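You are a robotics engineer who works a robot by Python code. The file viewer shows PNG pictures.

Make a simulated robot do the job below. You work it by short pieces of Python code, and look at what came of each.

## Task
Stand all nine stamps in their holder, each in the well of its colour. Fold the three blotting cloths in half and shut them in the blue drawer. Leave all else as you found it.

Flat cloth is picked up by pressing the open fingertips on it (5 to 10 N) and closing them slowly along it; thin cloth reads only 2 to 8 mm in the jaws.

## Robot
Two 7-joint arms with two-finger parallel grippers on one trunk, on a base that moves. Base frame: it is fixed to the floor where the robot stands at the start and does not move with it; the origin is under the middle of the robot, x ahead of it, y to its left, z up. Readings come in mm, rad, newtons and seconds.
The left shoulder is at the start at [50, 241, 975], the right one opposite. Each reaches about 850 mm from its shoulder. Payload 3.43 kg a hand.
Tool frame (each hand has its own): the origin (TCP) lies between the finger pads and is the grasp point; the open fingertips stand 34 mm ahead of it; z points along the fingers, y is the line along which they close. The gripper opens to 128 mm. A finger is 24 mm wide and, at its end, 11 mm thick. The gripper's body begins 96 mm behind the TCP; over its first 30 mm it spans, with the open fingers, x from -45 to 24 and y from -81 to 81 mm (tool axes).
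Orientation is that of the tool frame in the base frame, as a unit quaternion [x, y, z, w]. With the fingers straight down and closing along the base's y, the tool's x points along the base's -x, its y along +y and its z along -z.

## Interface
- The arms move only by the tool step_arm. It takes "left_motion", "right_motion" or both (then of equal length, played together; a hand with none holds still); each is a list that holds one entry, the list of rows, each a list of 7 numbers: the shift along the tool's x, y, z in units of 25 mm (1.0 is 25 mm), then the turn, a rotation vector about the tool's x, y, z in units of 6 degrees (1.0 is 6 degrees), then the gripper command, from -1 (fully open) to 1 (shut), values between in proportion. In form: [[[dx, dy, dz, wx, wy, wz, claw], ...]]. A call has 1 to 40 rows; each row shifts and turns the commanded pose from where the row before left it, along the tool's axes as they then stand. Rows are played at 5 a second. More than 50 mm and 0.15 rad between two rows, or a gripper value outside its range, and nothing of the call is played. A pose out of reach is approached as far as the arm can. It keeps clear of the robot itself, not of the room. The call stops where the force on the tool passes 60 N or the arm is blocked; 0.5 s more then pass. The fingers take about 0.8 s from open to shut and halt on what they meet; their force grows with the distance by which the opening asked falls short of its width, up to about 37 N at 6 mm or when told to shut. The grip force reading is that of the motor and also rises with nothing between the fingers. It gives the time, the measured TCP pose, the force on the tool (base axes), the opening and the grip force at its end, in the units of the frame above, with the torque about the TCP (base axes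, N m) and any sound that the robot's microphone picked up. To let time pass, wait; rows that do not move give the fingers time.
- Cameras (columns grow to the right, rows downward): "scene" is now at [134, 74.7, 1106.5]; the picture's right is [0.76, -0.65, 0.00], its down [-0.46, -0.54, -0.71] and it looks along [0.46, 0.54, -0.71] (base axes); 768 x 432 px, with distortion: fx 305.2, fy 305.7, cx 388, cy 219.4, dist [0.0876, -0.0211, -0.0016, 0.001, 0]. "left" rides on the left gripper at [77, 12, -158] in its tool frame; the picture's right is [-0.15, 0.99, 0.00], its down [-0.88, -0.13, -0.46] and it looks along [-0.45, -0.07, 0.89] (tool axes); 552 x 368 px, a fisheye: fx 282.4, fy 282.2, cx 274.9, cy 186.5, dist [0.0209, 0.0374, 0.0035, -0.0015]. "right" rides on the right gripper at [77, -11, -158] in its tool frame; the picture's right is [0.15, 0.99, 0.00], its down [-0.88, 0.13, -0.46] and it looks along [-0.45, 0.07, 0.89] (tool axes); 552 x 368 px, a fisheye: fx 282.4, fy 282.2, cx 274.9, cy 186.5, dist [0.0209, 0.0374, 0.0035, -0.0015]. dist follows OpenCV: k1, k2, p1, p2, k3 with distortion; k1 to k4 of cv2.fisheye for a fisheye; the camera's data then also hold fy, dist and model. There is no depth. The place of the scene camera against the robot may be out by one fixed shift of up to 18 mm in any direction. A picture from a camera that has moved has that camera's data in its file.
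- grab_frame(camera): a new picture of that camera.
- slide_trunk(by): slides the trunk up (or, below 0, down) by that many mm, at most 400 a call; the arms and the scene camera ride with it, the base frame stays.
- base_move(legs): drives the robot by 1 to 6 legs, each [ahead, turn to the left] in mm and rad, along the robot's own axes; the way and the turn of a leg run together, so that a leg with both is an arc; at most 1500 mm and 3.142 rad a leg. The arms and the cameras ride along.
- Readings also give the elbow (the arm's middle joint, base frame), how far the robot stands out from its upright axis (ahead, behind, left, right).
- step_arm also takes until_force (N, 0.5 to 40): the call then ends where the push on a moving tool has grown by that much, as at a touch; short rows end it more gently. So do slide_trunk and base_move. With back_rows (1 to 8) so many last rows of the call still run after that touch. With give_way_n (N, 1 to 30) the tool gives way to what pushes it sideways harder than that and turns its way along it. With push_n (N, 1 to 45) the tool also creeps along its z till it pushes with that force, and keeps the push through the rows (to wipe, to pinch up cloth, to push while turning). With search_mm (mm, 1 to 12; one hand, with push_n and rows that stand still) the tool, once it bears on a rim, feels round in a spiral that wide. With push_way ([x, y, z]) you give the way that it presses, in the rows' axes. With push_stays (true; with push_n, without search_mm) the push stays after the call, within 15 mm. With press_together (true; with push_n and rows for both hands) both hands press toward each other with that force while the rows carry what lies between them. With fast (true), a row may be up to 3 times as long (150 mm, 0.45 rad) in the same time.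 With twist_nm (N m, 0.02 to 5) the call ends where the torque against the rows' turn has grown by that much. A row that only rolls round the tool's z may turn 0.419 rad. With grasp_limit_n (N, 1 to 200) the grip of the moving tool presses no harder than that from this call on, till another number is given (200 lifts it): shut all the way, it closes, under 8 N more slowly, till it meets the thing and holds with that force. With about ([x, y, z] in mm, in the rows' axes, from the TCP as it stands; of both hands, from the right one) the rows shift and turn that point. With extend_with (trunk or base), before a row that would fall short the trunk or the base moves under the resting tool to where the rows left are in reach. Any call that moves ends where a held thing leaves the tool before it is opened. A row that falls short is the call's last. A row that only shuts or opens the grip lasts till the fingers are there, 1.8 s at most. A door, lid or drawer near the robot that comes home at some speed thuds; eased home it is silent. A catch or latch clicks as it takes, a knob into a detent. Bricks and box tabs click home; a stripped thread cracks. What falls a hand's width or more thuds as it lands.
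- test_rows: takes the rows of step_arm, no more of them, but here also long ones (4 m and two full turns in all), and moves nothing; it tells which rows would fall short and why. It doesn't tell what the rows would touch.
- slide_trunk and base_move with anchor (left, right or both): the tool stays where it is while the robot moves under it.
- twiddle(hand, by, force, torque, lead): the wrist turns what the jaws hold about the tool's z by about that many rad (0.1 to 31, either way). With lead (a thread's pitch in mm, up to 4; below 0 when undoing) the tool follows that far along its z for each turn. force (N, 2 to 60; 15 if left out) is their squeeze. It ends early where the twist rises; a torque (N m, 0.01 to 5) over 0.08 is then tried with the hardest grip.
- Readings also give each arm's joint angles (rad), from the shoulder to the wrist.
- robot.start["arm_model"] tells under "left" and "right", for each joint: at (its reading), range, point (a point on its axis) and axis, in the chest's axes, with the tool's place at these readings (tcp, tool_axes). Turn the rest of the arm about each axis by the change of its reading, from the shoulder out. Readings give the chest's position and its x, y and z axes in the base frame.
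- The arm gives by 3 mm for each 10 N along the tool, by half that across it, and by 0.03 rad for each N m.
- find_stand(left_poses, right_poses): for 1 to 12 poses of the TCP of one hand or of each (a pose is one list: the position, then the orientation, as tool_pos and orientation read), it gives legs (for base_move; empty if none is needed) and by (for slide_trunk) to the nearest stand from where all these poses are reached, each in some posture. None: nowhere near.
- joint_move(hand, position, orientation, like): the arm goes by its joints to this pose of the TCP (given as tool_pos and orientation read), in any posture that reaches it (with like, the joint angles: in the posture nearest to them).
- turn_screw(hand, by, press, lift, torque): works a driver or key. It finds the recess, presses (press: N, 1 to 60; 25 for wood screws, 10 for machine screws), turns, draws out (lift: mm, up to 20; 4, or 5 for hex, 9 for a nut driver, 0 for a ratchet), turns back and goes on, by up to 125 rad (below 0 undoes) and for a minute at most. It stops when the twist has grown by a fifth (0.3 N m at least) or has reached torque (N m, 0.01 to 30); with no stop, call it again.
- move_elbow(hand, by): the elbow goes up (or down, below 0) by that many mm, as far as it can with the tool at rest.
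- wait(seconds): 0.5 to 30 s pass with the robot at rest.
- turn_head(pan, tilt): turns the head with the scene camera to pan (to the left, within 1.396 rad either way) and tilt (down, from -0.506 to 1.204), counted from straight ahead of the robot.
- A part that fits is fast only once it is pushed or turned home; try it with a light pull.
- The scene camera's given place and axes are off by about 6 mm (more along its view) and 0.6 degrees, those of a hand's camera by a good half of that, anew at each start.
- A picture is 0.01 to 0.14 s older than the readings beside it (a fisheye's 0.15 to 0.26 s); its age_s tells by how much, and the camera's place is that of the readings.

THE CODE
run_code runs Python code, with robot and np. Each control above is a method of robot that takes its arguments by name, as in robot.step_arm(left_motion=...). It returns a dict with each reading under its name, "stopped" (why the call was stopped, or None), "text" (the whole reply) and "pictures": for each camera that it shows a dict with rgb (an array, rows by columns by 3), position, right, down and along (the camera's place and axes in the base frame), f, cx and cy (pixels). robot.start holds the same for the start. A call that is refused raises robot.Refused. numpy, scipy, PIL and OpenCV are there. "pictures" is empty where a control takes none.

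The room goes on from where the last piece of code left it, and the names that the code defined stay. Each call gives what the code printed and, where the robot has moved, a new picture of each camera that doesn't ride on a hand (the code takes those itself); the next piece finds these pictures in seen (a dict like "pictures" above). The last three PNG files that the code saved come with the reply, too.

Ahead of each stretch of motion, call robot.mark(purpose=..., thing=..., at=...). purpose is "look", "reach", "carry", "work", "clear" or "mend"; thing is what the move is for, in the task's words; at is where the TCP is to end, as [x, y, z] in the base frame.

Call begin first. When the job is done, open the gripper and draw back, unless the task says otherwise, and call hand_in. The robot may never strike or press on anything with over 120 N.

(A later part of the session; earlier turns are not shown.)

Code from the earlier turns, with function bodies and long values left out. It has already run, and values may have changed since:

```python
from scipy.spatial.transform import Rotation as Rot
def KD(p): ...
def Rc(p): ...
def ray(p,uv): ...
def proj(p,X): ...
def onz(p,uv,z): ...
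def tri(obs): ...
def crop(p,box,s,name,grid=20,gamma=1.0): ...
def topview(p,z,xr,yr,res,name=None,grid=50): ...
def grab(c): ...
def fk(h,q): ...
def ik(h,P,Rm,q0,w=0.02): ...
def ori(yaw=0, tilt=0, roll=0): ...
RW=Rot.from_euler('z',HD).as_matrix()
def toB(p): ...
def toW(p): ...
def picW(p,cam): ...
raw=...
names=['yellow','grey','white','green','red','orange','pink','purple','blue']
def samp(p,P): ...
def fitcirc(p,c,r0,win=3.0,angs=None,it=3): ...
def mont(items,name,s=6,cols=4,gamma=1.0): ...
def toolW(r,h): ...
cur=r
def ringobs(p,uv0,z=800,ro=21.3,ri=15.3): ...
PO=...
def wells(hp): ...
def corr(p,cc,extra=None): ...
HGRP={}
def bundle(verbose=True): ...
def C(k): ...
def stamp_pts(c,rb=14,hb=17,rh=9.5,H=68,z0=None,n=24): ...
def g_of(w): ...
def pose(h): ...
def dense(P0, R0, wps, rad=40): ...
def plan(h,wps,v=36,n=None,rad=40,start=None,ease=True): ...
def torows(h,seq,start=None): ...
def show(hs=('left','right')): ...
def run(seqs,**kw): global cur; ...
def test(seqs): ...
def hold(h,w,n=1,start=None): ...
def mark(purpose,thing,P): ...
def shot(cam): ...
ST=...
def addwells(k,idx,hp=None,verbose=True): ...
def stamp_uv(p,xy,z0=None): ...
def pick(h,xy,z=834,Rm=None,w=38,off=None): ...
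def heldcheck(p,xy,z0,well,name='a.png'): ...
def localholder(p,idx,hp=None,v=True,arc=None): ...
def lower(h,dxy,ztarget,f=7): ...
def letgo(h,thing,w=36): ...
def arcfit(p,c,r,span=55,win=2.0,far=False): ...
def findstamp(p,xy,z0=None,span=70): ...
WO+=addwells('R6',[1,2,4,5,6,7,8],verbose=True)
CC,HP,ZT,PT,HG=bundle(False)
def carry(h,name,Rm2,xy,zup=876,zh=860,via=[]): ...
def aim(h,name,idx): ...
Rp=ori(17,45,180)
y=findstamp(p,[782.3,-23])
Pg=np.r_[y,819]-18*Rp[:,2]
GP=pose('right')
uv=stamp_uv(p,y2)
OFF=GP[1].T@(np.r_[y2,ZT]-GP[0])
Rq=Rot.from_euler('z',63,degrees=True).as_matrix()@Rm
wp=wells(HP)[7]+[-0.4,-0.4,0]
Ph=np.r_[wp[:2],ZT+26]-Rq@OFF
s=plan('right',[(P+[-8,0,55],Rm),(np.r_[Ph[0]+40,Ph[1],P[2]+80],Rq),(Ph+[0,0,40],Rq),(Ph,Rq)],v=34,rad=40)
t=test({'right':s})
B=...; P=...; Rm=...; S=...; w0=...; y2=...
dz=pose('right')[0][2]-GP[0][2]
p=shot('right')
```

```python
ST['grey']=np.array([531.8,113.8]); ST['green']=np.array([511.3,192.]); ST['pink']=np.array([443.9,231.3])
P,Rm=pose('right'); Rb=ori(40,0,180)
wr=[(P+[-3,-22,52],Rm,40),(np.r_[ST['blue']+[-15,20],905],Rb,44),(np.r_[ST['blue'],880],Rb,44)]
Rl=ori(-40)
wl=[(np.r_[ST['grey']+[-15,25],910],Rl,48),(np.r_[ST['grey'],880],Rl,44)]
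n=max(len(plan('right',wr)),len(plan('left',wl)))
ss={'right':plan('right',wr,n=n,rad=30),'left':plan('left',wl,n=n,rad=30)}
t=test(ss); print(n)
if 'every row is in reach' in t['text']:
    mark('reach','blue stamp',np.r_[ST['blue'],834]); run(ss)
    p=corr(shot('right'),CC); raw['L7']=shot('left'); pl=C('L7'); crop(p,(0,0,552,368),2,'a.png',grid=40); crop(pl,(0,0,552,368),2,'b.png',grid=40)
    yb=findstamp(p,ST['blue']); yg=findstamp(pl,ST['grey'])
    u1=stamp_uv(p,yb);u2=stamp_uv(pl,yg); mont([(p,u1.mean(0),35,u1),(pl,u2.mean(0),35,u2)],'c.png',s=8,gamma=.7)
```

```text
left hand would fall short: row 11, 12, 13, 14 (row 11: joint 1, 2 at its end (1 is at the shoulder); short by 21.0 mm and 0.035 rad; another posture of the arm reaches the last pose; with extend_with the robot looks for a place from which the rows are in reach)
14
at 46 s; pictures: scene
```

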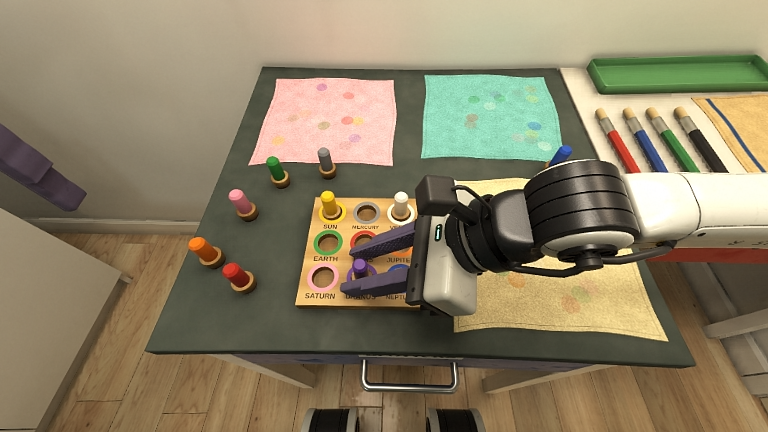

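```python
q0=np.array(cur['left_joint angles'])
for z in (900,930):
  for like in ([1.55,0.1,-1.5,1.1,1.55,-1.6,0.1],[1.7,0.1,-1.3,1.1,1.8,-1.6,0.1]):
    q1,e1,e2=ik('left',np.r_[ST['grey'],z-1100.5],Rl,np.array(like)); print(z,q1,e1,e2)
    for t_ in np.linspace(0,1,9):
        P_,R_,pts,_=fk('left',q0+(q1-q0)*t_); print('   ',P_+[0,0,1100.5],R_[:,2],'elb',pts[3])
```

```text
900 [ 1.59  0.41 -1.49  1.36  1.57 -1.67  0.25] 0.00011177466355637364 6.067127496592191e-07
    [362.79 400.82 960.34] [ 0.  0. -1.] elb [ 88.97 520.67 129.75]
    [365.66 429.73 938.49] [ 0.05 -0.14 -0.99] elb [ 64.88 542.69  73.09]
    [377.02 427.68 903.89] [ 0.07 -0.28 -0.96] elb [ 66.86 551.1   11.7 ]
    [400.05 395.43 869.88] [ 0.05 -0.4  -0.92] elb [ 94.45 545.56 -42.97]
    [430.46 339.97 847.4 ] [-0.   -0.47 -0.88] elb [142.39 526.49 -80.81]
    [460.99 272.61 840.93] [-0.07 -0.47 -0.88] elb [201.75 495.02 -94.88]
    [486.89 206.08 849.01] [-0.12 -0.39 -0.91] elb [261.68 452.89 -82.69]
    [508.94 151.13 868.57] [-0.11 -0.23 -0.97] elb [311.43 402.28 -46.51]
    [531.8 113.8 900. ] [-0.  0. -1.] elb [342.39 345.67   7.28]
900 [ 1.61  0.41 -1.52  1.36  1.6  -1.64  0.25] 0.00011142487690175009 7.489730364469273e-07
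    [362.79 400.82 960.34] [ 0.  0. -1.] elb [ 88.97 520.67 129.75]
    [365.57 429.12 938.16] [ 0.05 -0.14 -0.99] elb [ 64.66 542.7   73.1 ]
    [377.15 426.03 903.42] [ 0.07 -0.29 -0.96] elb [ 66.77 551.1   11.72]
    [400.47 392.55 869.63] [ 0.05 -0.41 -0.91] elb [ 94.77 545.55 -42.7 ]
    [430.92 335.98 847.65] [-0.   -0.48 -0.88] elb [143.24 526.48 -79.89]
    [461.08 268.08 841.64] [-0.07 -0.48 -0.87] elb [202.99 495.02 -92.87]
    [486.42 201.91 849.77] [-0.12 -0.4  -0.91] elb [262.92 452.95 -79.27]
    [508.26 148.48 868.91] [-0.11 -0.23 -0.97] elb [312.15 402.47 -41.56]
    [531.8 113.8 900. ] [-0.  0. -1.] elb [342.02 346.05  13.61]
930 [ 1.64  0.4  -1.46  1.34  1.6  -1.72  0.25] 0.0001085530827403691 5.252870917061334e-07
    [362.79 400.82 960.34] [ 0.  0. -1.] elb [ 88.97 520.67 129.75]
    [365.86 429.53 941.22] [ 0.05 -0.14 -0.99] elb [ 64.47 542.75  72.93]
    [377.8  427.29 909.49] [ 0.07 -0.28 -0.96] elb [ 66.9  551.11  11.41]
    [401.79 394.99 878.78] [ 0.05 -0.41 -0.91] elb [ 95.65 545.41 -42.81]
    [433.22 339.68 860.14] [ 0.   -0.48 -0.88] elb [145.05 526.06 -79.23]
    [464.41 272.62 857.94] [-0.07 -0.48 -0.87] elb [205.55 494.22 -90.81]
    [490.3  206.37 870.46] [-0.12 -0.4  -0.91] elb [265.67 451.62 -75.28]
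    [511.35 151.47 894.4 ] [-0.11 -0.23 -0.97] elb [314.26 400.48 -35.44]
    [531.8 113.8 930. ] [-0.  0. -1.] elb [342.51 343.32  21.61]
930 [ 1.66  0.4  -1.5   1.34  1.63 -1.69  0.25] 0.00010481151309084474 6.510355306300146e-07
    [362.79 400.82 960.34] [ 0.  0. -1.] elb [ 88.97 520.67 129.75]
    [365.76 428.93 940.9 ] [ 0.05 -0.14 -0.99] elb [ 64.25 542.75  72.95]
    [377.91 425.67 909.03] [ 0.07 -0.29 -0.95] elb [ 66.8  551.11  11.47]
    [402.18 392.17 878.55] [ 0.05 -0.42 -0.91] elb [ 95.95 545.41 -42.48]
    [433.63 335.8  860.42] [-0.   -0.49 -0.87] elb [145.82 526.07 -78.24]
    [464.45 268.23 858.66] [-0.07 -0.49 -0.87] elb [206.65 494.27 -88.74]
    [489.8  202.35 871.21] [-0.12 -0.4  -0.91] elb [266.71 451.76 -71.82]
    [510.66 148.92 894.74] [-0.11 -0.23 -0.97] elb [314.69 400.78 -30.5 ]
    [531.8 113.8 930. ] [-0.  0. -1.] elb [341.8  343.84  27.84]
at 46 s; pictures: none, as the robot has not moved
```

```python
ss={'right':plan('right',wr,rad=30)}
t=test(ss)
if 'every row is in reach' in t['text']:
    mark('reach','blue stamp',np.r_[ST['blue'],834]); run(ss)
    p=corr(shot('right'),CC); crop(p,(0,0,552,368),2,'a.png',grid=40)
    yb=findstamp(p,ST['blue']); yb=findstamp(p,yb)
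    u1=stamp_uv(p,yb); mont([(p,u1.mean(0),35,u1)],'c.png',s=8,gamma=.7)
q1,e1,e2=ik('left',np.r_[ST['orange'],965-1100.5],Rl,np.array([1.5,0.8,-1.5,2,1.55,-1.6,0.1])); print(q1,e1,e2)
for t_ in np.linspace(0,1,9):
    P_,R_,pts,_=fk('left',q0+(q1-q0)*t_); print('   ',P_+[0,0,1100.5],R_[:,2],'elb',pts[3])
```

```text
every row is in reach
t 49.1 stopped None chest [   0.     0.  1100.3]
right [ 529.37 -277.8   880.9 ] z [ 0. -0. -1.] F [ 0.99 -0.15  1.8 ] w 42.7 0.1 q [ 1.61  0.79 -1.57  1.47 -1.55  1.59 -0.02] elb [ 281.36 -448.85 1108.  ]
  > right joints allow a turn about the tool's z of: [2.967, -2.967]
handle base [ 530.75 -277.4 ] 0.11 top [ 531.29 -277.12] 0.08
handle base [ 530.75 -277.4 ] 0.11 top [ 531.29 -277.12] 0.08
[ 1.7   1.09 -1.37  2.13  1.8  -1.81  0.38] 9.454784522083393e-05 2.9594039947334457e-07
    [362.79 400.82 960.34] [ 0.  0. -1.] elb [ 88.97 520.67 129.75]
    [345.98 413.46 954.38] [ 0.01 -0.07 -1.  ] elb [ 61.68 535.39  98.87]
    [336.57 407.99 943.27] [ 0.02 -0.15 -0.99] elb [ 50.19 545.4   62.6 ]
    [335.17 388.24 932.85] [ 0.01 -0.22 -0.98] elb [ 55.12 550.54  27.17]
    [339.54 359.31 927.35] [-0.01 -0.27 -0.96] elb [ 74.81 550.78  -1.4 ]
    [346.42 326.91 928.51] [-0.03 -0.28 -0.96] elb [105.58 546.22 -18.13]
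    [353.22 296.63 935.9 ] [-0.04 -0.23 -0.97] elb [142.21 537.11 -19.71]
    [359.   273.26 948.26] [-0.04 -0.14 -0.99] elb [178.74 523.8   -4.9 ]
    [364.3 260.3 965. ] [-0.  0. -1.] elb [209.14 506.7   25.34]
at 49 s; pictures: scene, a.png, c.png
```

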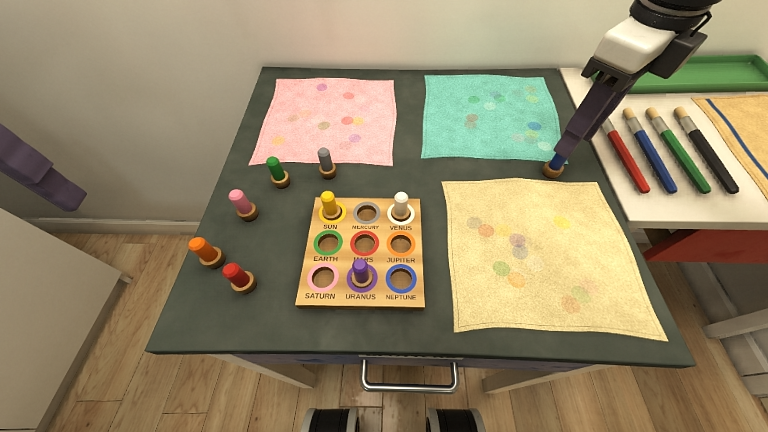

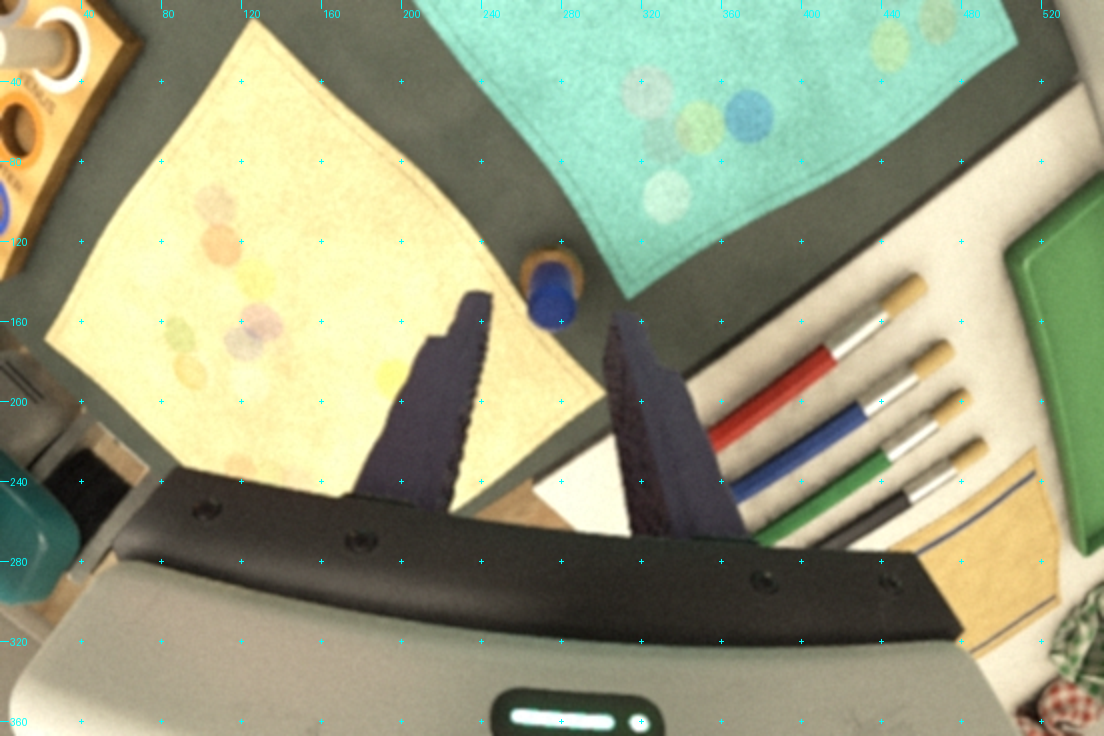

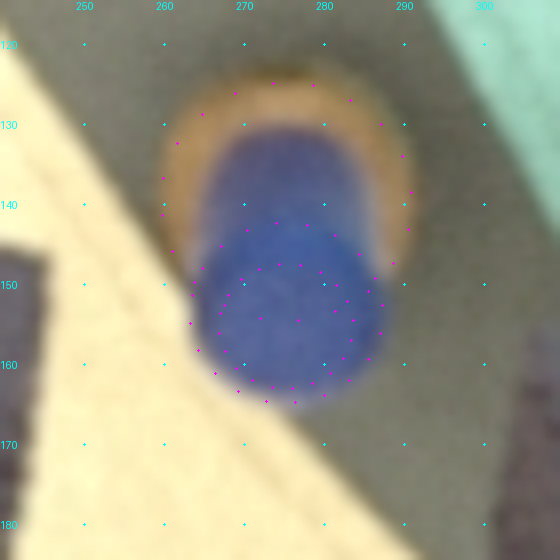

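```python
def aim(h,name,idx,p=None):
    p=corr(shot(h),CC) if p is None else p; i=names.index(name); P=pose(h)[0]; z0=ZT+P[2]-GP[0][2]
    hp=localholder(p,idx) if idx else HP; w0=wells(hp)[i]
    a=arcfit(p,w0,21.1,70); b=arcfit(p,a[0],14.9,60,1.2); print('well',w0,a,b)
    hb=arcfit(p,[*P[:2],z0+17.5],9.6,50); fl=arcfit(p,[*P[:2],z0+3],14.2,50,1.0); tp=arcfit(p,[*P[:2],z0+53.5],9.7,50,far=True)
    print('tool',P,'handle base',hb,'foot low',fl,'top',tp)
    st=np.median([hb[0][:2],fl[0][:2],P[:2]],axis=0)
    d=np.median([w0[:2],a[0][:2],b[0][:2]],axis=0)-st; print('shift',d)
    heldcheck(p,st,z0,w0); crop(p,(0,0,552,368),2,'b.png',grid=40)
    return d,p
pick('right',yb,Rm=Rb); GP=pose('right')
W=wells(HP)
if 14<cur['right_width']<22:
    carry('right','blue',ori(50,0,180),W[8,:2]+[-.5,-.5])
    d,p=aim('right','blue',[1,3,4,5])
```

```text
t 50.5 stopped None chest [   0.     0.  1100.3]
right [ 530.78 -277.54  833.6 ] z [ 0. -0. -1.] F [-2.74 -0.22  1.  ] w 38.5 0.1 q [ 1.52  0.79 -1.59  1.45 -1.6   1.51 -0.03] elb [ 283.08 -446.2  1089.  ]
  > right joints allow a turn about the tool's z of: [2.967, -2.967]
t 52.0 stopped None chest [   0.     0.  1100.3]
right [ 530.66 -277.62  833.5 ] z [ 0. -0. -1.] F [-2.96 -0.68  1.1 ] w 18.9 17.5 q [ 1.52  0.79 -1.59  1.45 -1.6   1.51 -0.03] elb [ 283.08 -446.2  1089.  ]
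  > right joints allow a turn about the tool's z of: [2.967, -2.967]
t 55.7 stopped None chest [  -0.02   -0.1  1100.  ]
right [327.78  -8.48 861.6 ] z [-0.    0.01 -1.  ] F [-1.02 -0.77  0.4 ] w 18.9 18.7 q [ 1.57  0.29 -1.58  2.01 -1.57  1.55  0.85] elb [ 353.24 -310.42 1099.  ]
  > right joints allow a turn about the tool's z of: [2.094, -3.84]
holder shift [-1.47 -0.66  0.74  0.19] res px 0.4292018917134044
well [325.86  -9.93 795.79] (array([326.  , -10.15, 795.79]), 0.04) (array([326.05,  -9.85, 795.79]), 0.11)
tool [327.78  -8.48 861.6 ] handle base (array([327.47,  -8.72, 821.81]), 0.04) foot low (array([327.45,  -8.66, 807.31]), 0.05) top (array([327.25,  -8.92, 857.81]), 0.15)
shift [-1.47 -1.27]
at 56 s; pictures: scene, a.png, b.png
```

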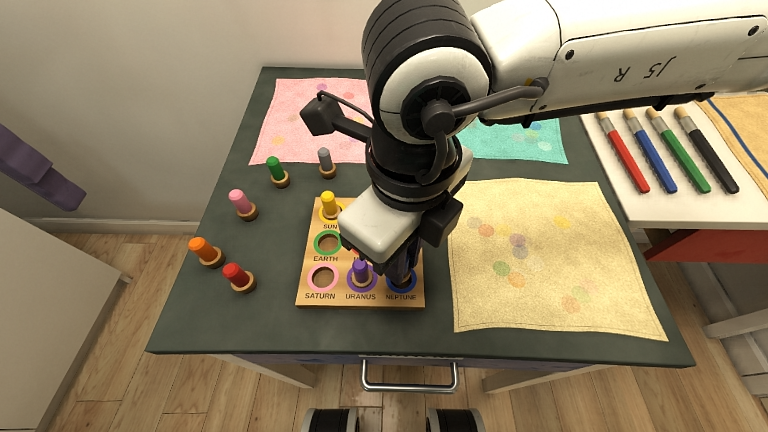

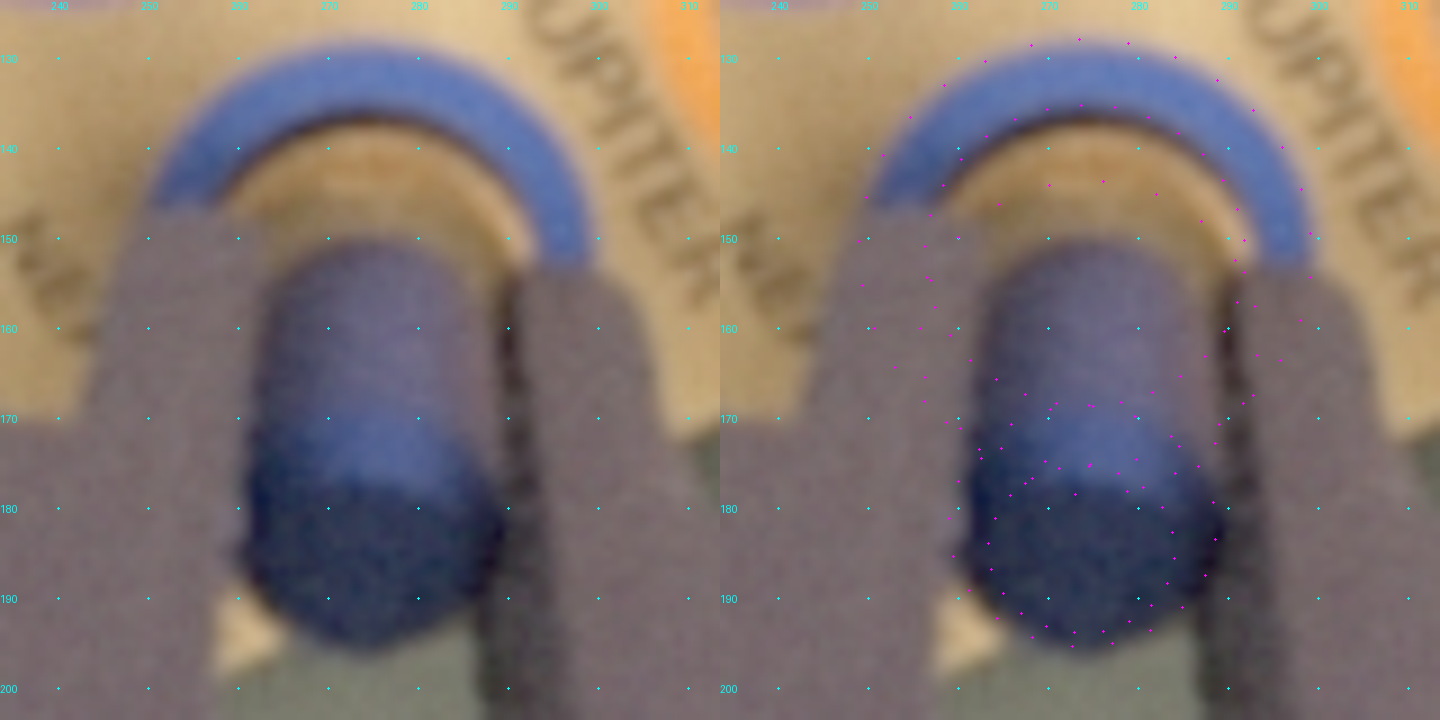

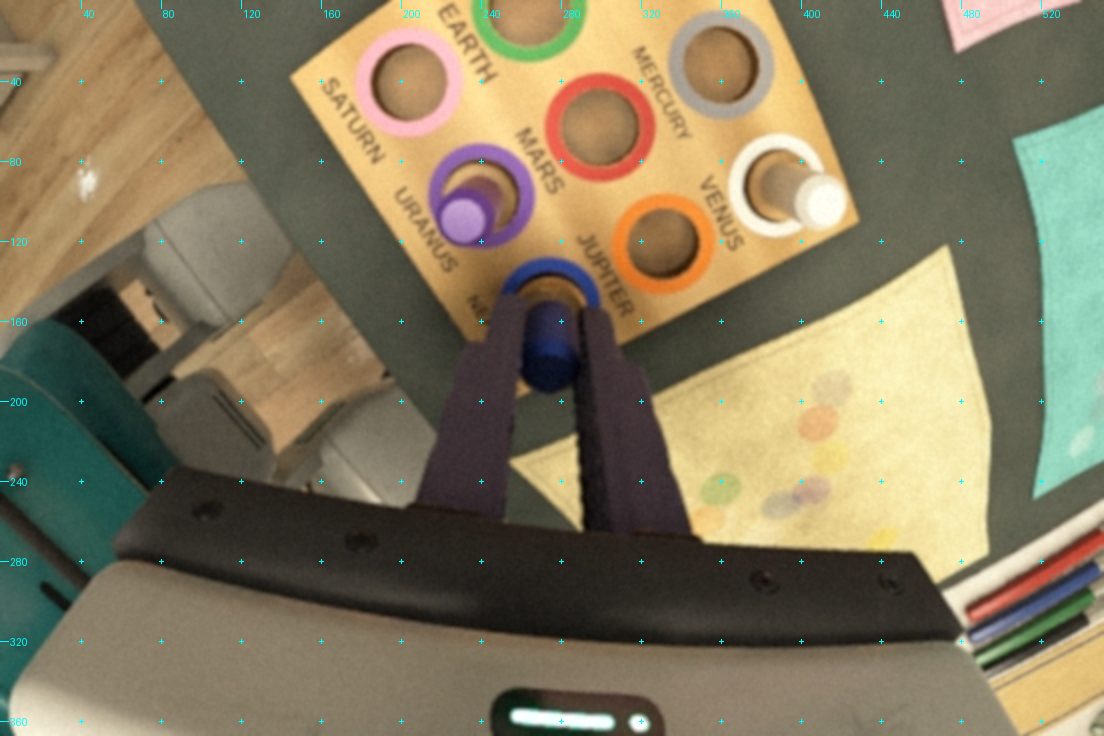

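```python
def seat(h,name,d):
    lower(h,d,GP[0][2]+1.5)
    dz=pose(h)[0][2]-GP[0][2]; print('dz',dz)
    if dz<8.5: letgo(h,name+' stamp',36); return True
    return False
seat('right','blue',[-1.3,-1.1])
p=shot('right'); crop(p,(200,100,350,230),5,'a.png',grid=20,gamma=.6)
```

```text
t 57.9 stopped stopped in row 7 (right hand): the force on the tool changed by as much as was asked; the commanded pose now lies on the row's line, as far along as the tool got chest [  -0.02   -0.1  1101.1 ]
right [326.41  -9.78 839.4 ] z [-0.    0.01 -1.  ] F [-1.02  0.47  0.3 ] w 18.9 17.5 q [ 1.54  0.29 -1.63  2.01 -1.62  1.51  0.85] elb [ 352.27 -310.17 1091.  ]
  > right joints allow a turn about the tool's z of: [2.094, -3.84]
  > stopped in row 7 (right hand): the force on the tool changed by as much as was asked; the commanded pose now lies on the row's line, as far along as the tool got
dz 5.899999999999977
t 58.6 stopped None chest [  -0.02   -0.1  1101.2 ]
right [326.39  -9.88 839.4 ] z [-0.    0.01 -1.  ] F [-1.33  0.45  0.  ] w 35.7 0.0 q [ 1.54  0.29 -1.63  2.01 -1.62  1.51  0.85] elb [ 352.27 -310.17 1091.  ]
  > right joints allow a turn about the tool's z of: [2.094, -3.84]
at 59 s; pictures: scene, a.png
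```

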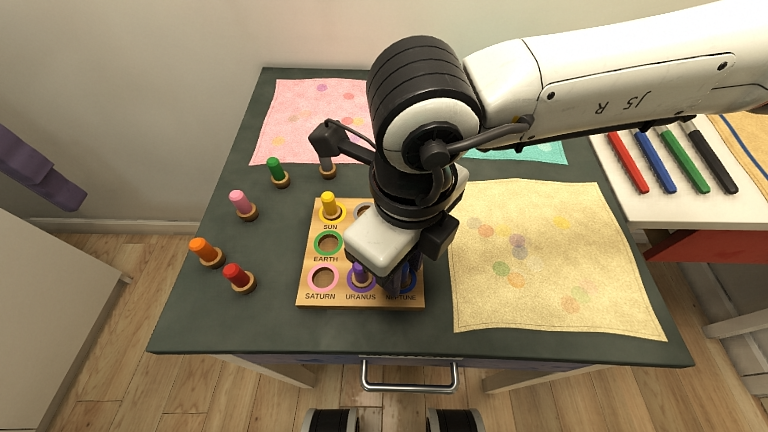

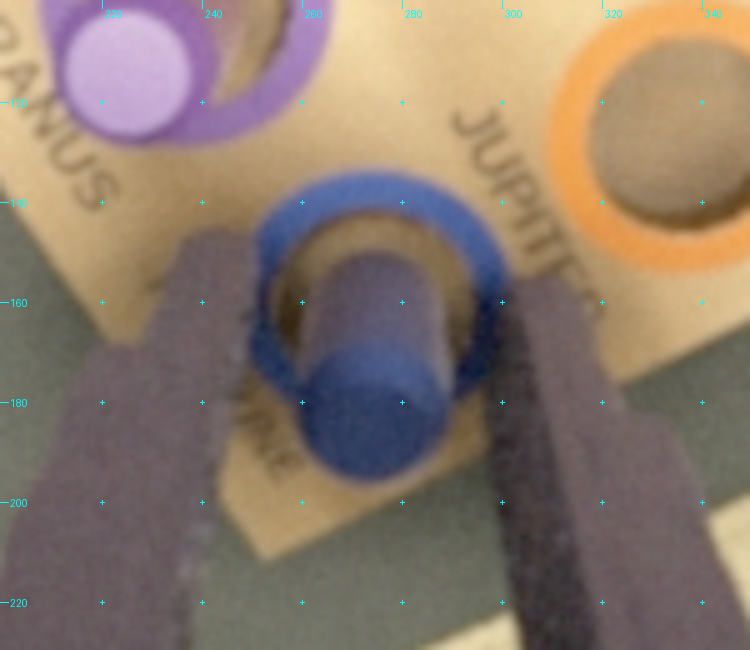

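```python
B1=corr(shot('right'),CC)
P,Rm=pose('right')
s=plan('right',[(P+[0,0,62],Rm,38),([345,-290,935],ori(30,0,180),44)],rad=30)
t=test({'right':s})
mark('clear','blue stamp',[345,-290,935]); run({'right':s})
B2=corr(shot('right'),CC)
def quatB(Rm): return Rot.from_matrix(RW@Rm).as_quat().tolist()
Pt=np.r_[ST['orange'],962]
mark('reach','orange stamp',np.r_[ST['orange'],834])
try:
    cur=robot.joint_move(hand='left',position=toB(Pt).tolist(),orientation=quatB(Rl),like=[1.62,1.09,-1.47,2.13,1.68,-1.7,0.38]); show()
except robot.Refused as e: print('refused',e)
raw['L7']=shot('left'); crop(raw['L7'],(0,0,552,368),2,'a.png',grid=40)
crop(B1,(0,0,276,368),3,'b.png',grid=20,gamma=.7);crop(B2,(0,0,276,368),3,'c.png',grid=20,gamma=.7)
```

```text
every row is in reach
t 61.6 stopped None chest [  -0.05   -0.19 1101.8 ]
right [ 344.76 -290.05  935.9 ] z [-0. -0. -1.] F [-0.84  0.73  0.7 ] w 44.8 0.1 q [ 1.68  1.24 -1.43  2.22 -1.39  1.75  0.47] elb [ 170.16 -527.56 1117.  ]
  > right joints allow a turn about the tool's z of: [2.443, -3.491]
t 65.6 stopped None chest [  -0.02   -0.1  1101.5 ]
left [364.04 260.08 962.3 ] z [-0.  0. -1.] F [ 1.75  0.37 -1.3 ] w 128.1 0.1 q [ 1.68  1.09 -1.35  2.13  1.79 -1.81  0.38] elb [ 209.79  506.34 1123.  ]
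right [ 344.73 -289.74  935.6 ] z [-0. -0. -1.] F [-2.35  0.09 -0.2 ] w 44.8 0.1 q [ 1.71  1.23 -1.46  2.22 -1.39  1.74  0.47] elb [ 169.2  -527.31 1120.  ]
at 66 s; pictures: scene, a.png, b.png, c.png
```

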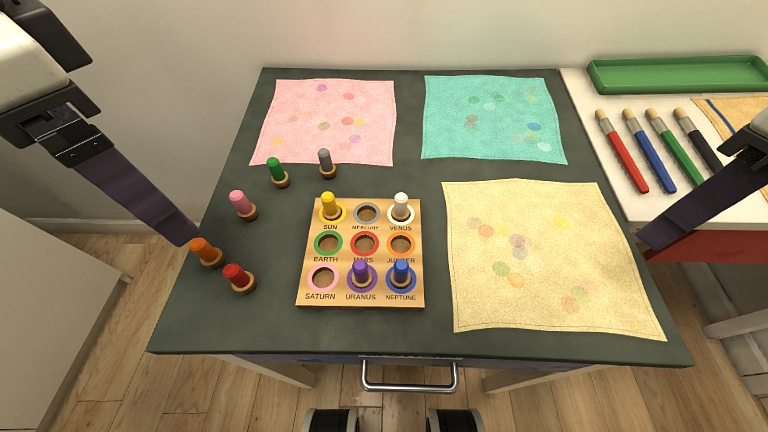

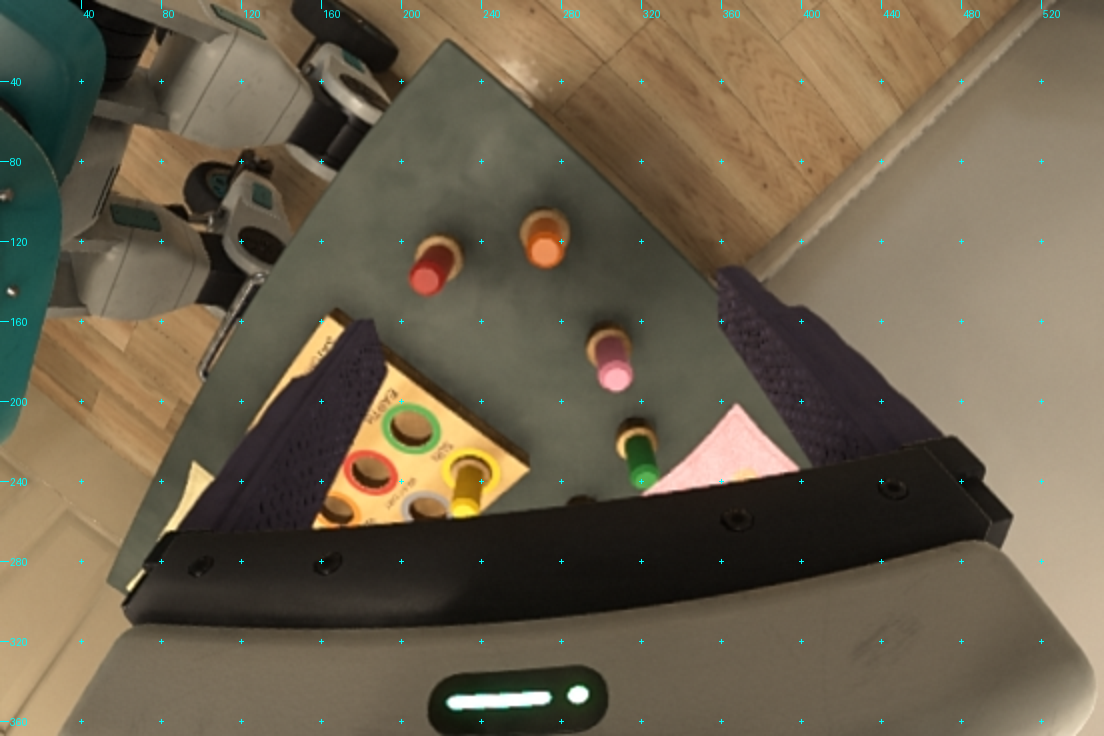

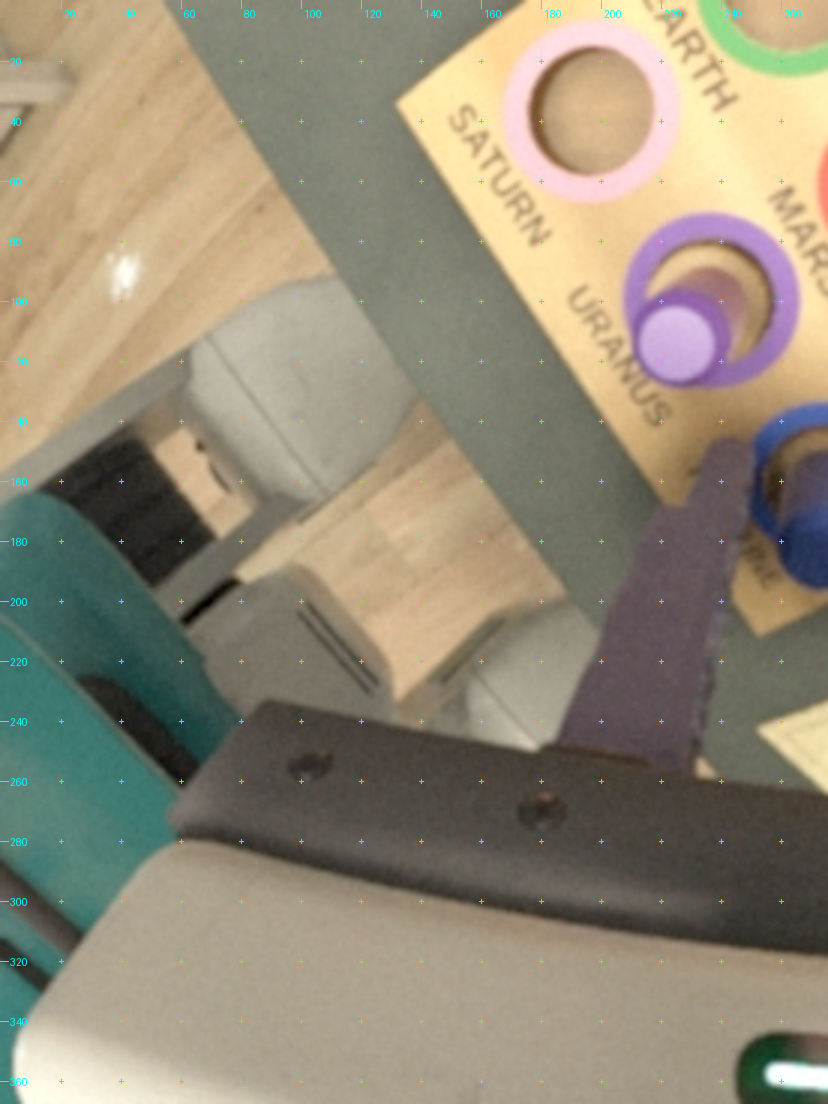

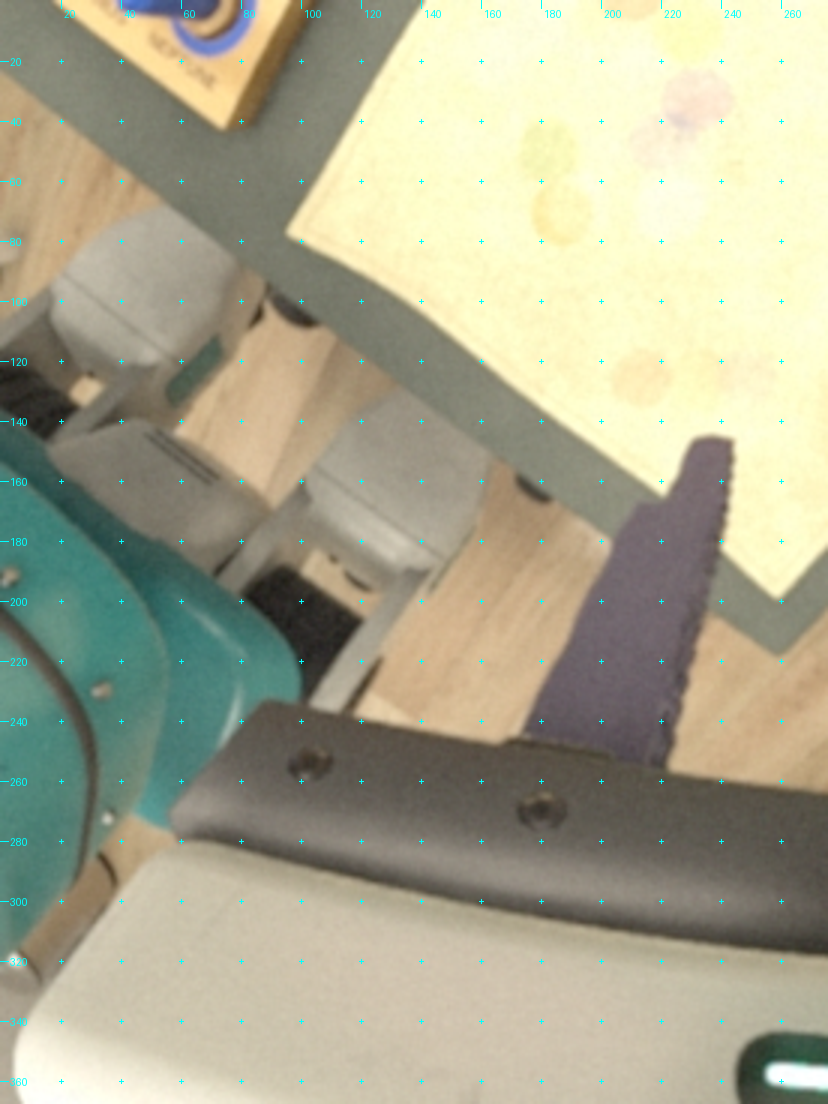

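```python
HGRP['L7']=2; WO+=addwells('L7',[3,4]); PO.append(('L7','NL',(223.3,19.3)))
CC,HP,ZT,PT,HG=bundle(False)
pl=C('L7')
for n in('orange','red','pink','green'): print(n,ST[n],findstamp(pl,ST[n]))
yo=findstamp(pl,ST['orange']); u1=stamp_uv(pl,yo); mont([(pl,u1.mean(0),25,u1)],'c.png',s=10,gamma=.7)
```

```text
L7 green [-2.64 -1.81] [-2.98 -1.19] r 21.1 14.9 e 0.12 0.19
L7 red [-2.99 -1.84] [-2.97 -1.27] r 21.3 14.6 e 0.12 0.16
scene [-0.24 -0.01  0.36] [-3.93 -1.65 14.9 ]
left [-0.13  0.32  0.1 ] [1.12 2.79 1.14]
right [ 0.08 -0.03 -0.54] [ 0.35 -0.72 -1.87]
shift [ 4.86  3.31 -1.97] odo [-2.    0.43 -0.39] holder [381.5   42.56 796.41  -1.41  54.04] sd [0.48 0.43 1.2  0.   0.11] zt 777.3945174628524 1.2485737461309991 fw [11.16 33.09] cost 39.37247643533306 [array([0., 0., 0.]), array([-0.8 ,  1.28, -0.  ]), array([-2.37, -0.44, -0.  ])]
{'NL': array([243.88, 309.2 , 777.39]), 'NR': array([ 227.05, -357.02,  777.39]), 'FR': array([ 831.95, -371.48,  777.39]), 'cNL': array([258.76, -77.08, 779.39]), 'cNR': array([ 252.53, -338.71,  779.39])}
handle base [362.   259.45] 0.07 top [362.68 260.04] 0.12
orange [364.3 260.3] [362.34 259.74]
handle base [326.85 209.15] 0.53 top [323.57 205.59] 0.22
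red [326.5 207.3] [325.21 207.37]
handle base [442.36 230.09] 0.17 top [442.9  229.69] 0.19
pink [443.9 231.3] [442.63 229.89]
handle base [509.31 189.61] 0.12 top [509.89 189.93] 0.45
green [511.3 192. ] [509.6  189.77]
handle base [362.   259.45] 0.07 top [362.68 260.04] 0.12
at 66 s; pictures: c.png
```

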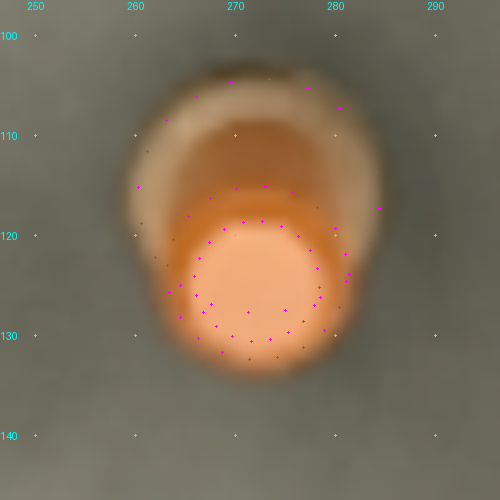

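```python
s=plan('left',[(np.r_[yo,920],Rl),(np.r_[yo,834],Rl)],n=10)
s=[(P_,R_,g_of(w_)) for (P_,R_,_),w_ in zip(s,[80,42,40,40,40,40,40,40,40,40])]
run({'left':s}); run({'left':hold('left',0,1)},grasp_limit_n=20); GP=pose('left')
W=wells(HP)
if 14<cur['left_width']<22:
    carry('left','orange',ori(-45),W[5,:2]+[-1.5,-.5],zup=914,zh=861)
    d,p=aim('left','orange',[3,4,6])
```

```text
t 67.9 stopped None chest [  -0.02   -0.1  1101.5 ]
left [362.68 260.02 833.9 ] z [ 0.   -0.01 -1.  ] F [-0.2  -0.77  0.6 ] w 39.5 0.1 q [ 1.39  1.13 -1.48  2.19  1.47 -1.55  0.36] elb [ 198.2   513.46 1077.  ]
  > left joints allow a turn about the tool's z of: [3.316, -2.618]
t 69.6 stopped None chest [  -0.02   -0.1  1101.5 ]
left [362.68 260.02 833.7 ] z [ 0.   -0.01 -1.  ] F [-0.3  -0.75  0.4 ] w 18.5 18.5 q [ 1.39  1.13 -1.48  2.19  1.46 -1.55  0.36] elb [ 198.2   513.46 1077.  ]
  > left joints allow a turn about the tool's z of: [3.316, -2.618]
t 73.2 stopped None chest [   0.     0.  1099.6]
left [379.73 -12.49 859.9 ] z [-0. -0. -1.] F [-1.04  0.37  1.6 ] w 18.5 17.7 q [ 1.53  0.21 -1.54  1.77  1.54 -1.6   0.78] elb [ 356.81  287.66 1088.  ]
  > left joints allow a turn about the tool's z of: [3.665, -2.269]
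holder shift [ 0.49 -0.99 -1.24 -0.11] res px 0.504007192010306
well [380.55 -12.46 795.17] (array([380.97, -11.76, 795.17]), 0.1) (array([380.83, -11.66, 795.17]), 0.07)
tool [379.73 -12.49 859.9 ] handle base (array([379.86, -13.67, 821.09]), 0.06) foot low (array([379.74, -14.26, 806.59]), 0.12) top (array([380.93, -14.78, 857.09]), 0.16)
shift [1.08 1.91]
at 73 s; pictures: scene, a.png, b.png
```

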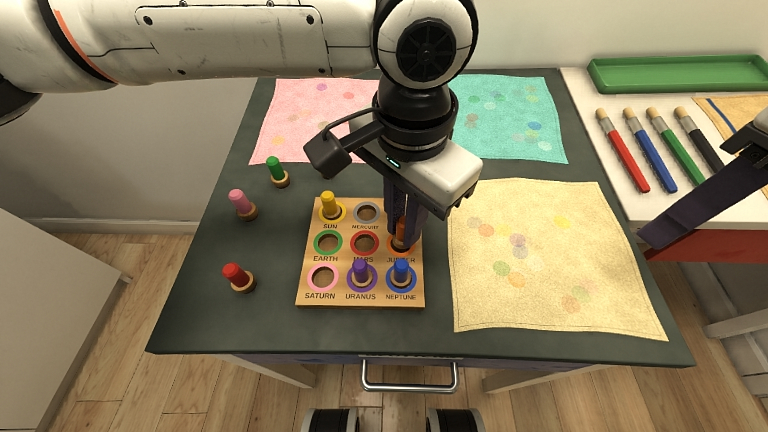

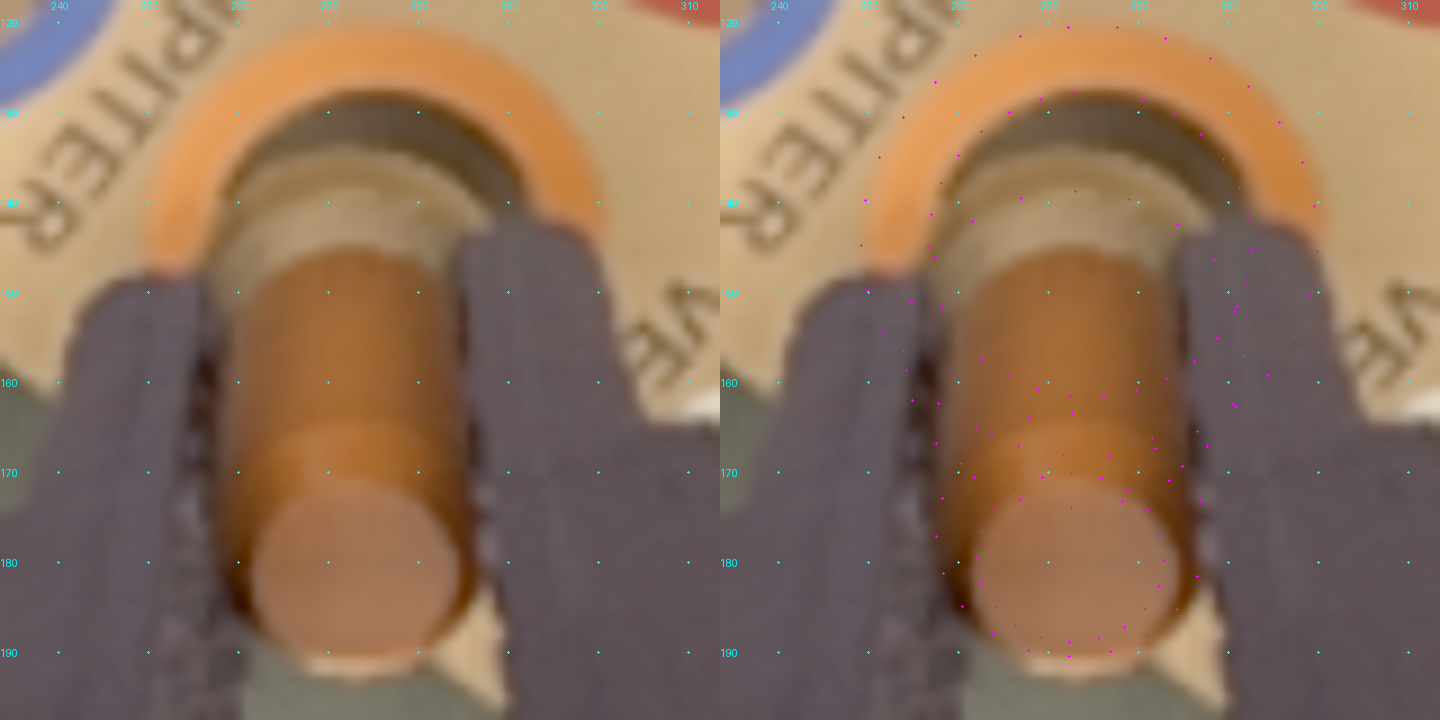

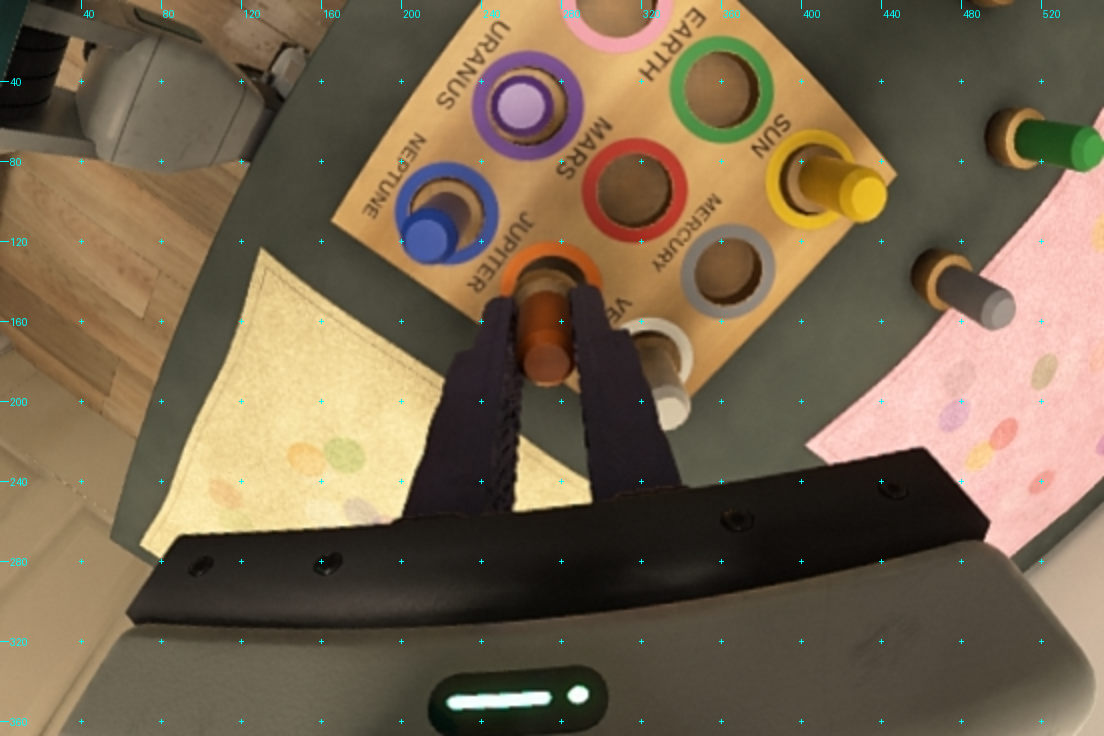

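```python
def hover(h,name,Rm2):
    P,Rm=pose(h); xy=ST[name]
    s=plan(h,[(np.r_[P[:2],898],Rm,36),(np.r_[xy,898],Rm2,42),(np.r_[xy,881],Rm2,42)],v=34,rad=22)
    t=robot.test_rows(**{h+'_motion':[torows(h,s)]})
    assert 'every row is in reach' in t['text'],t['text']
    mark('reach',name+' stamp',np.r_[xy,834]); run({h:s})
    p=corr(shot(h),CC); y=findstamp(p,xy); y=findstamp(p,y)
    u1=stamp_uv(p,y); mont([(p,u1.mean(0),30,u1)],'c.png',s=8,gamma=.7); crop(p,(0,0,552,368),2,'a.png',grid=40)
    return y
if seat('left','orange',[1.1,2.1]):
    ST['red']=np.array([325.,206.5]); y=hover('left','red',ori(-40))
```

```text
t 75.2 stopped stopped in row 6 (left hand): the force on the tool changed by as much as was asked; the commanded pose now lies on the row's line, as far along as the tool got chest [   0.     0.  1099.5]
left [380.72  -9.85 839.7 ] z [-0. -0. -1.] F [-0.92 -0.38  1.1 ] w 18.5 18.4 q [ 1.5   0.22 -1.57  1.77  1.5  -1.57  0.77] elb [ 356.34  289.85 1077.  ]
  > left joints allow a turn about the tool's z of: [3.665, -2.269]
  > stopped in row 6 (left hand): the force on the tool changed by as much as was asked; the commanded pose now lies on the row's line, as far along as the tool got
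dz 6.0
t 75.8 stopped None chest [   0.     0.  1099.6]
left [380.62  -9.83 839.6 ] z [-0. -0. -1.] F [-0.9  -0.28  0.4 ] w 35.7 0.1 q [ 1.5   0.22 -1.57  1.77  1.5  -1.57  0.77] elb [ 356.34  289.85 1077.  ]
  > left joints allow a turn about the tool's z of: [3.665, -2.269]
t 78.4 stopped None chest [  -0.12   -0.07 1102.6 ]
left [325.63 206.48 881.4 ] z [ 0.  0. -1.] F [-0.25 -1.38 -0.7 ] w 41.6 0.0 q [ 1.5   1.   -1.43  2.33  1.59 -1.66  0.62] elb [ 233.68  490.88 1092.1 ]
  > left joints allow a turn about the tool's z of: [3.491, -2.269]
handle base [325.31 205.84] 0.08 top [324.55 204.87] 0.33
handle base [325.31 205.84] 0.07 top [324.55 204.87] 0.33
at 78 s; pictures: scene, c.png, a.png
```

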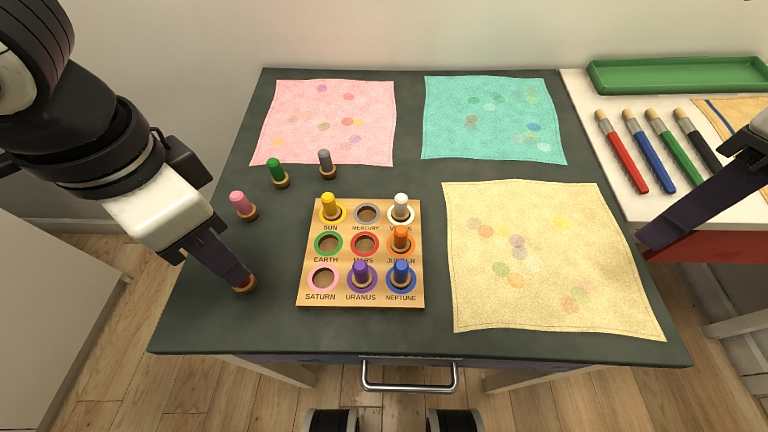

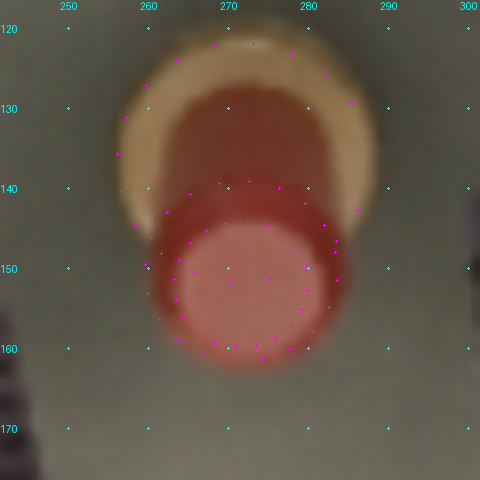

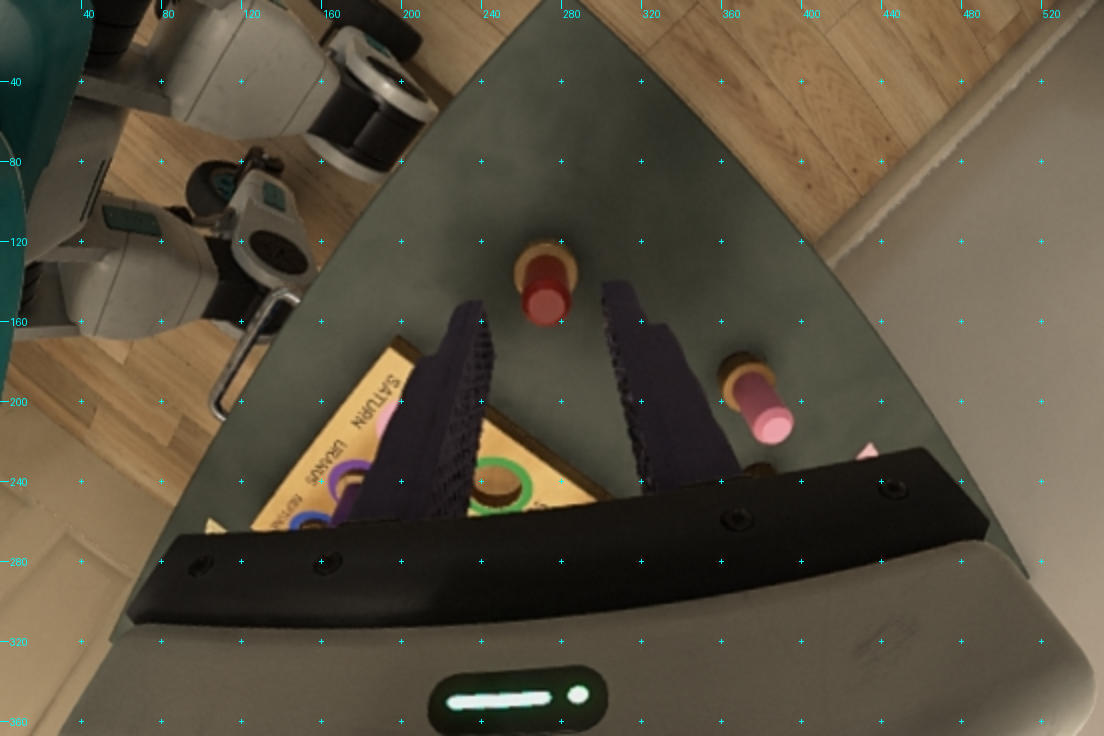

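```python
def fetch(h,name,y,idx,Rm2,zup=882):
    global GP
    pick(h,y,Rm=ori(-40)); GP=pose(h)
    assert 14<cur[h+'_width']<22
    carry(h,name,Rm2,wells(HP)[names.index(name),:2]+[0.3,1.0],zup=zup,zh=860.5)
    return aim(h,name,idx)
d,p=fetch('left','red',y+[.2,.3],[1,3,6],ori(-45))
```

```text
t 79.6 stopped None chest [  -0.02   -0.1  1102.6 ]
left [325.84 205.7  834.7 ] z [ 0.  0. -1.] F [0.46 0.19 0.3 ] w 38.8 0.0 q [ 1.4   1.   -1.5   2.32  1.44 -1.58  0.62] elb [ 231.49  490.41 1071.  ]
  > left joints allow a turn about the tool's z of: [3.491, -2.269]
t 81.1 stopped None chest [  -0.02   -0.1  1102.6 ]
left [325.91 205.58 834.7 ] z [ 0.  0. -1.] F [ 0.82 -0.01 -0.2 ] w 18.9 17.6 q [ 1.39  1.   -1.5   2.32  1.44 -1.58  0.62] elb [ 231.49  490.41 1071.  ]
  > left joints allow a turn about the tool's z of: [3.491, -2.269]
t 83.7 stopped None chest [  -0.02   -0.1  1098.4 ]
left [381.26  43.09 859.9 ] z [-0.  0. -1.] F [-0.68 -0.65  0.5 ] w 18.9 17.7 q [ 1.51  0.39 -1.52  1.9   1.53 -1.62  0.72] elb [ 343.63  340.64 1082.  ]
  > left joints allow a turn about the tool's z of: [3.665, -2.269]
holder shift [ 0.77 -1.07 -2.76  0.21] res px 0.07825491578512357
well [382.28  41.49 793.65] (array([382.02,  41.76, 793.65]), 0.09) (array([381.82,  41.68, 793.65]), 0.12)
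tool [381.26  43.09 859.9 ] handle base (array([380.55,  42.49, 820.09]), 0.06) foot low (array([380.84,  42.31, 805.59]), 0.06) top (array([380.69,  42.23, 856.09]), 0.23)
shift [ 1.18 -0.82]
at 84 s; pictures: scene, a.png, b.png
```

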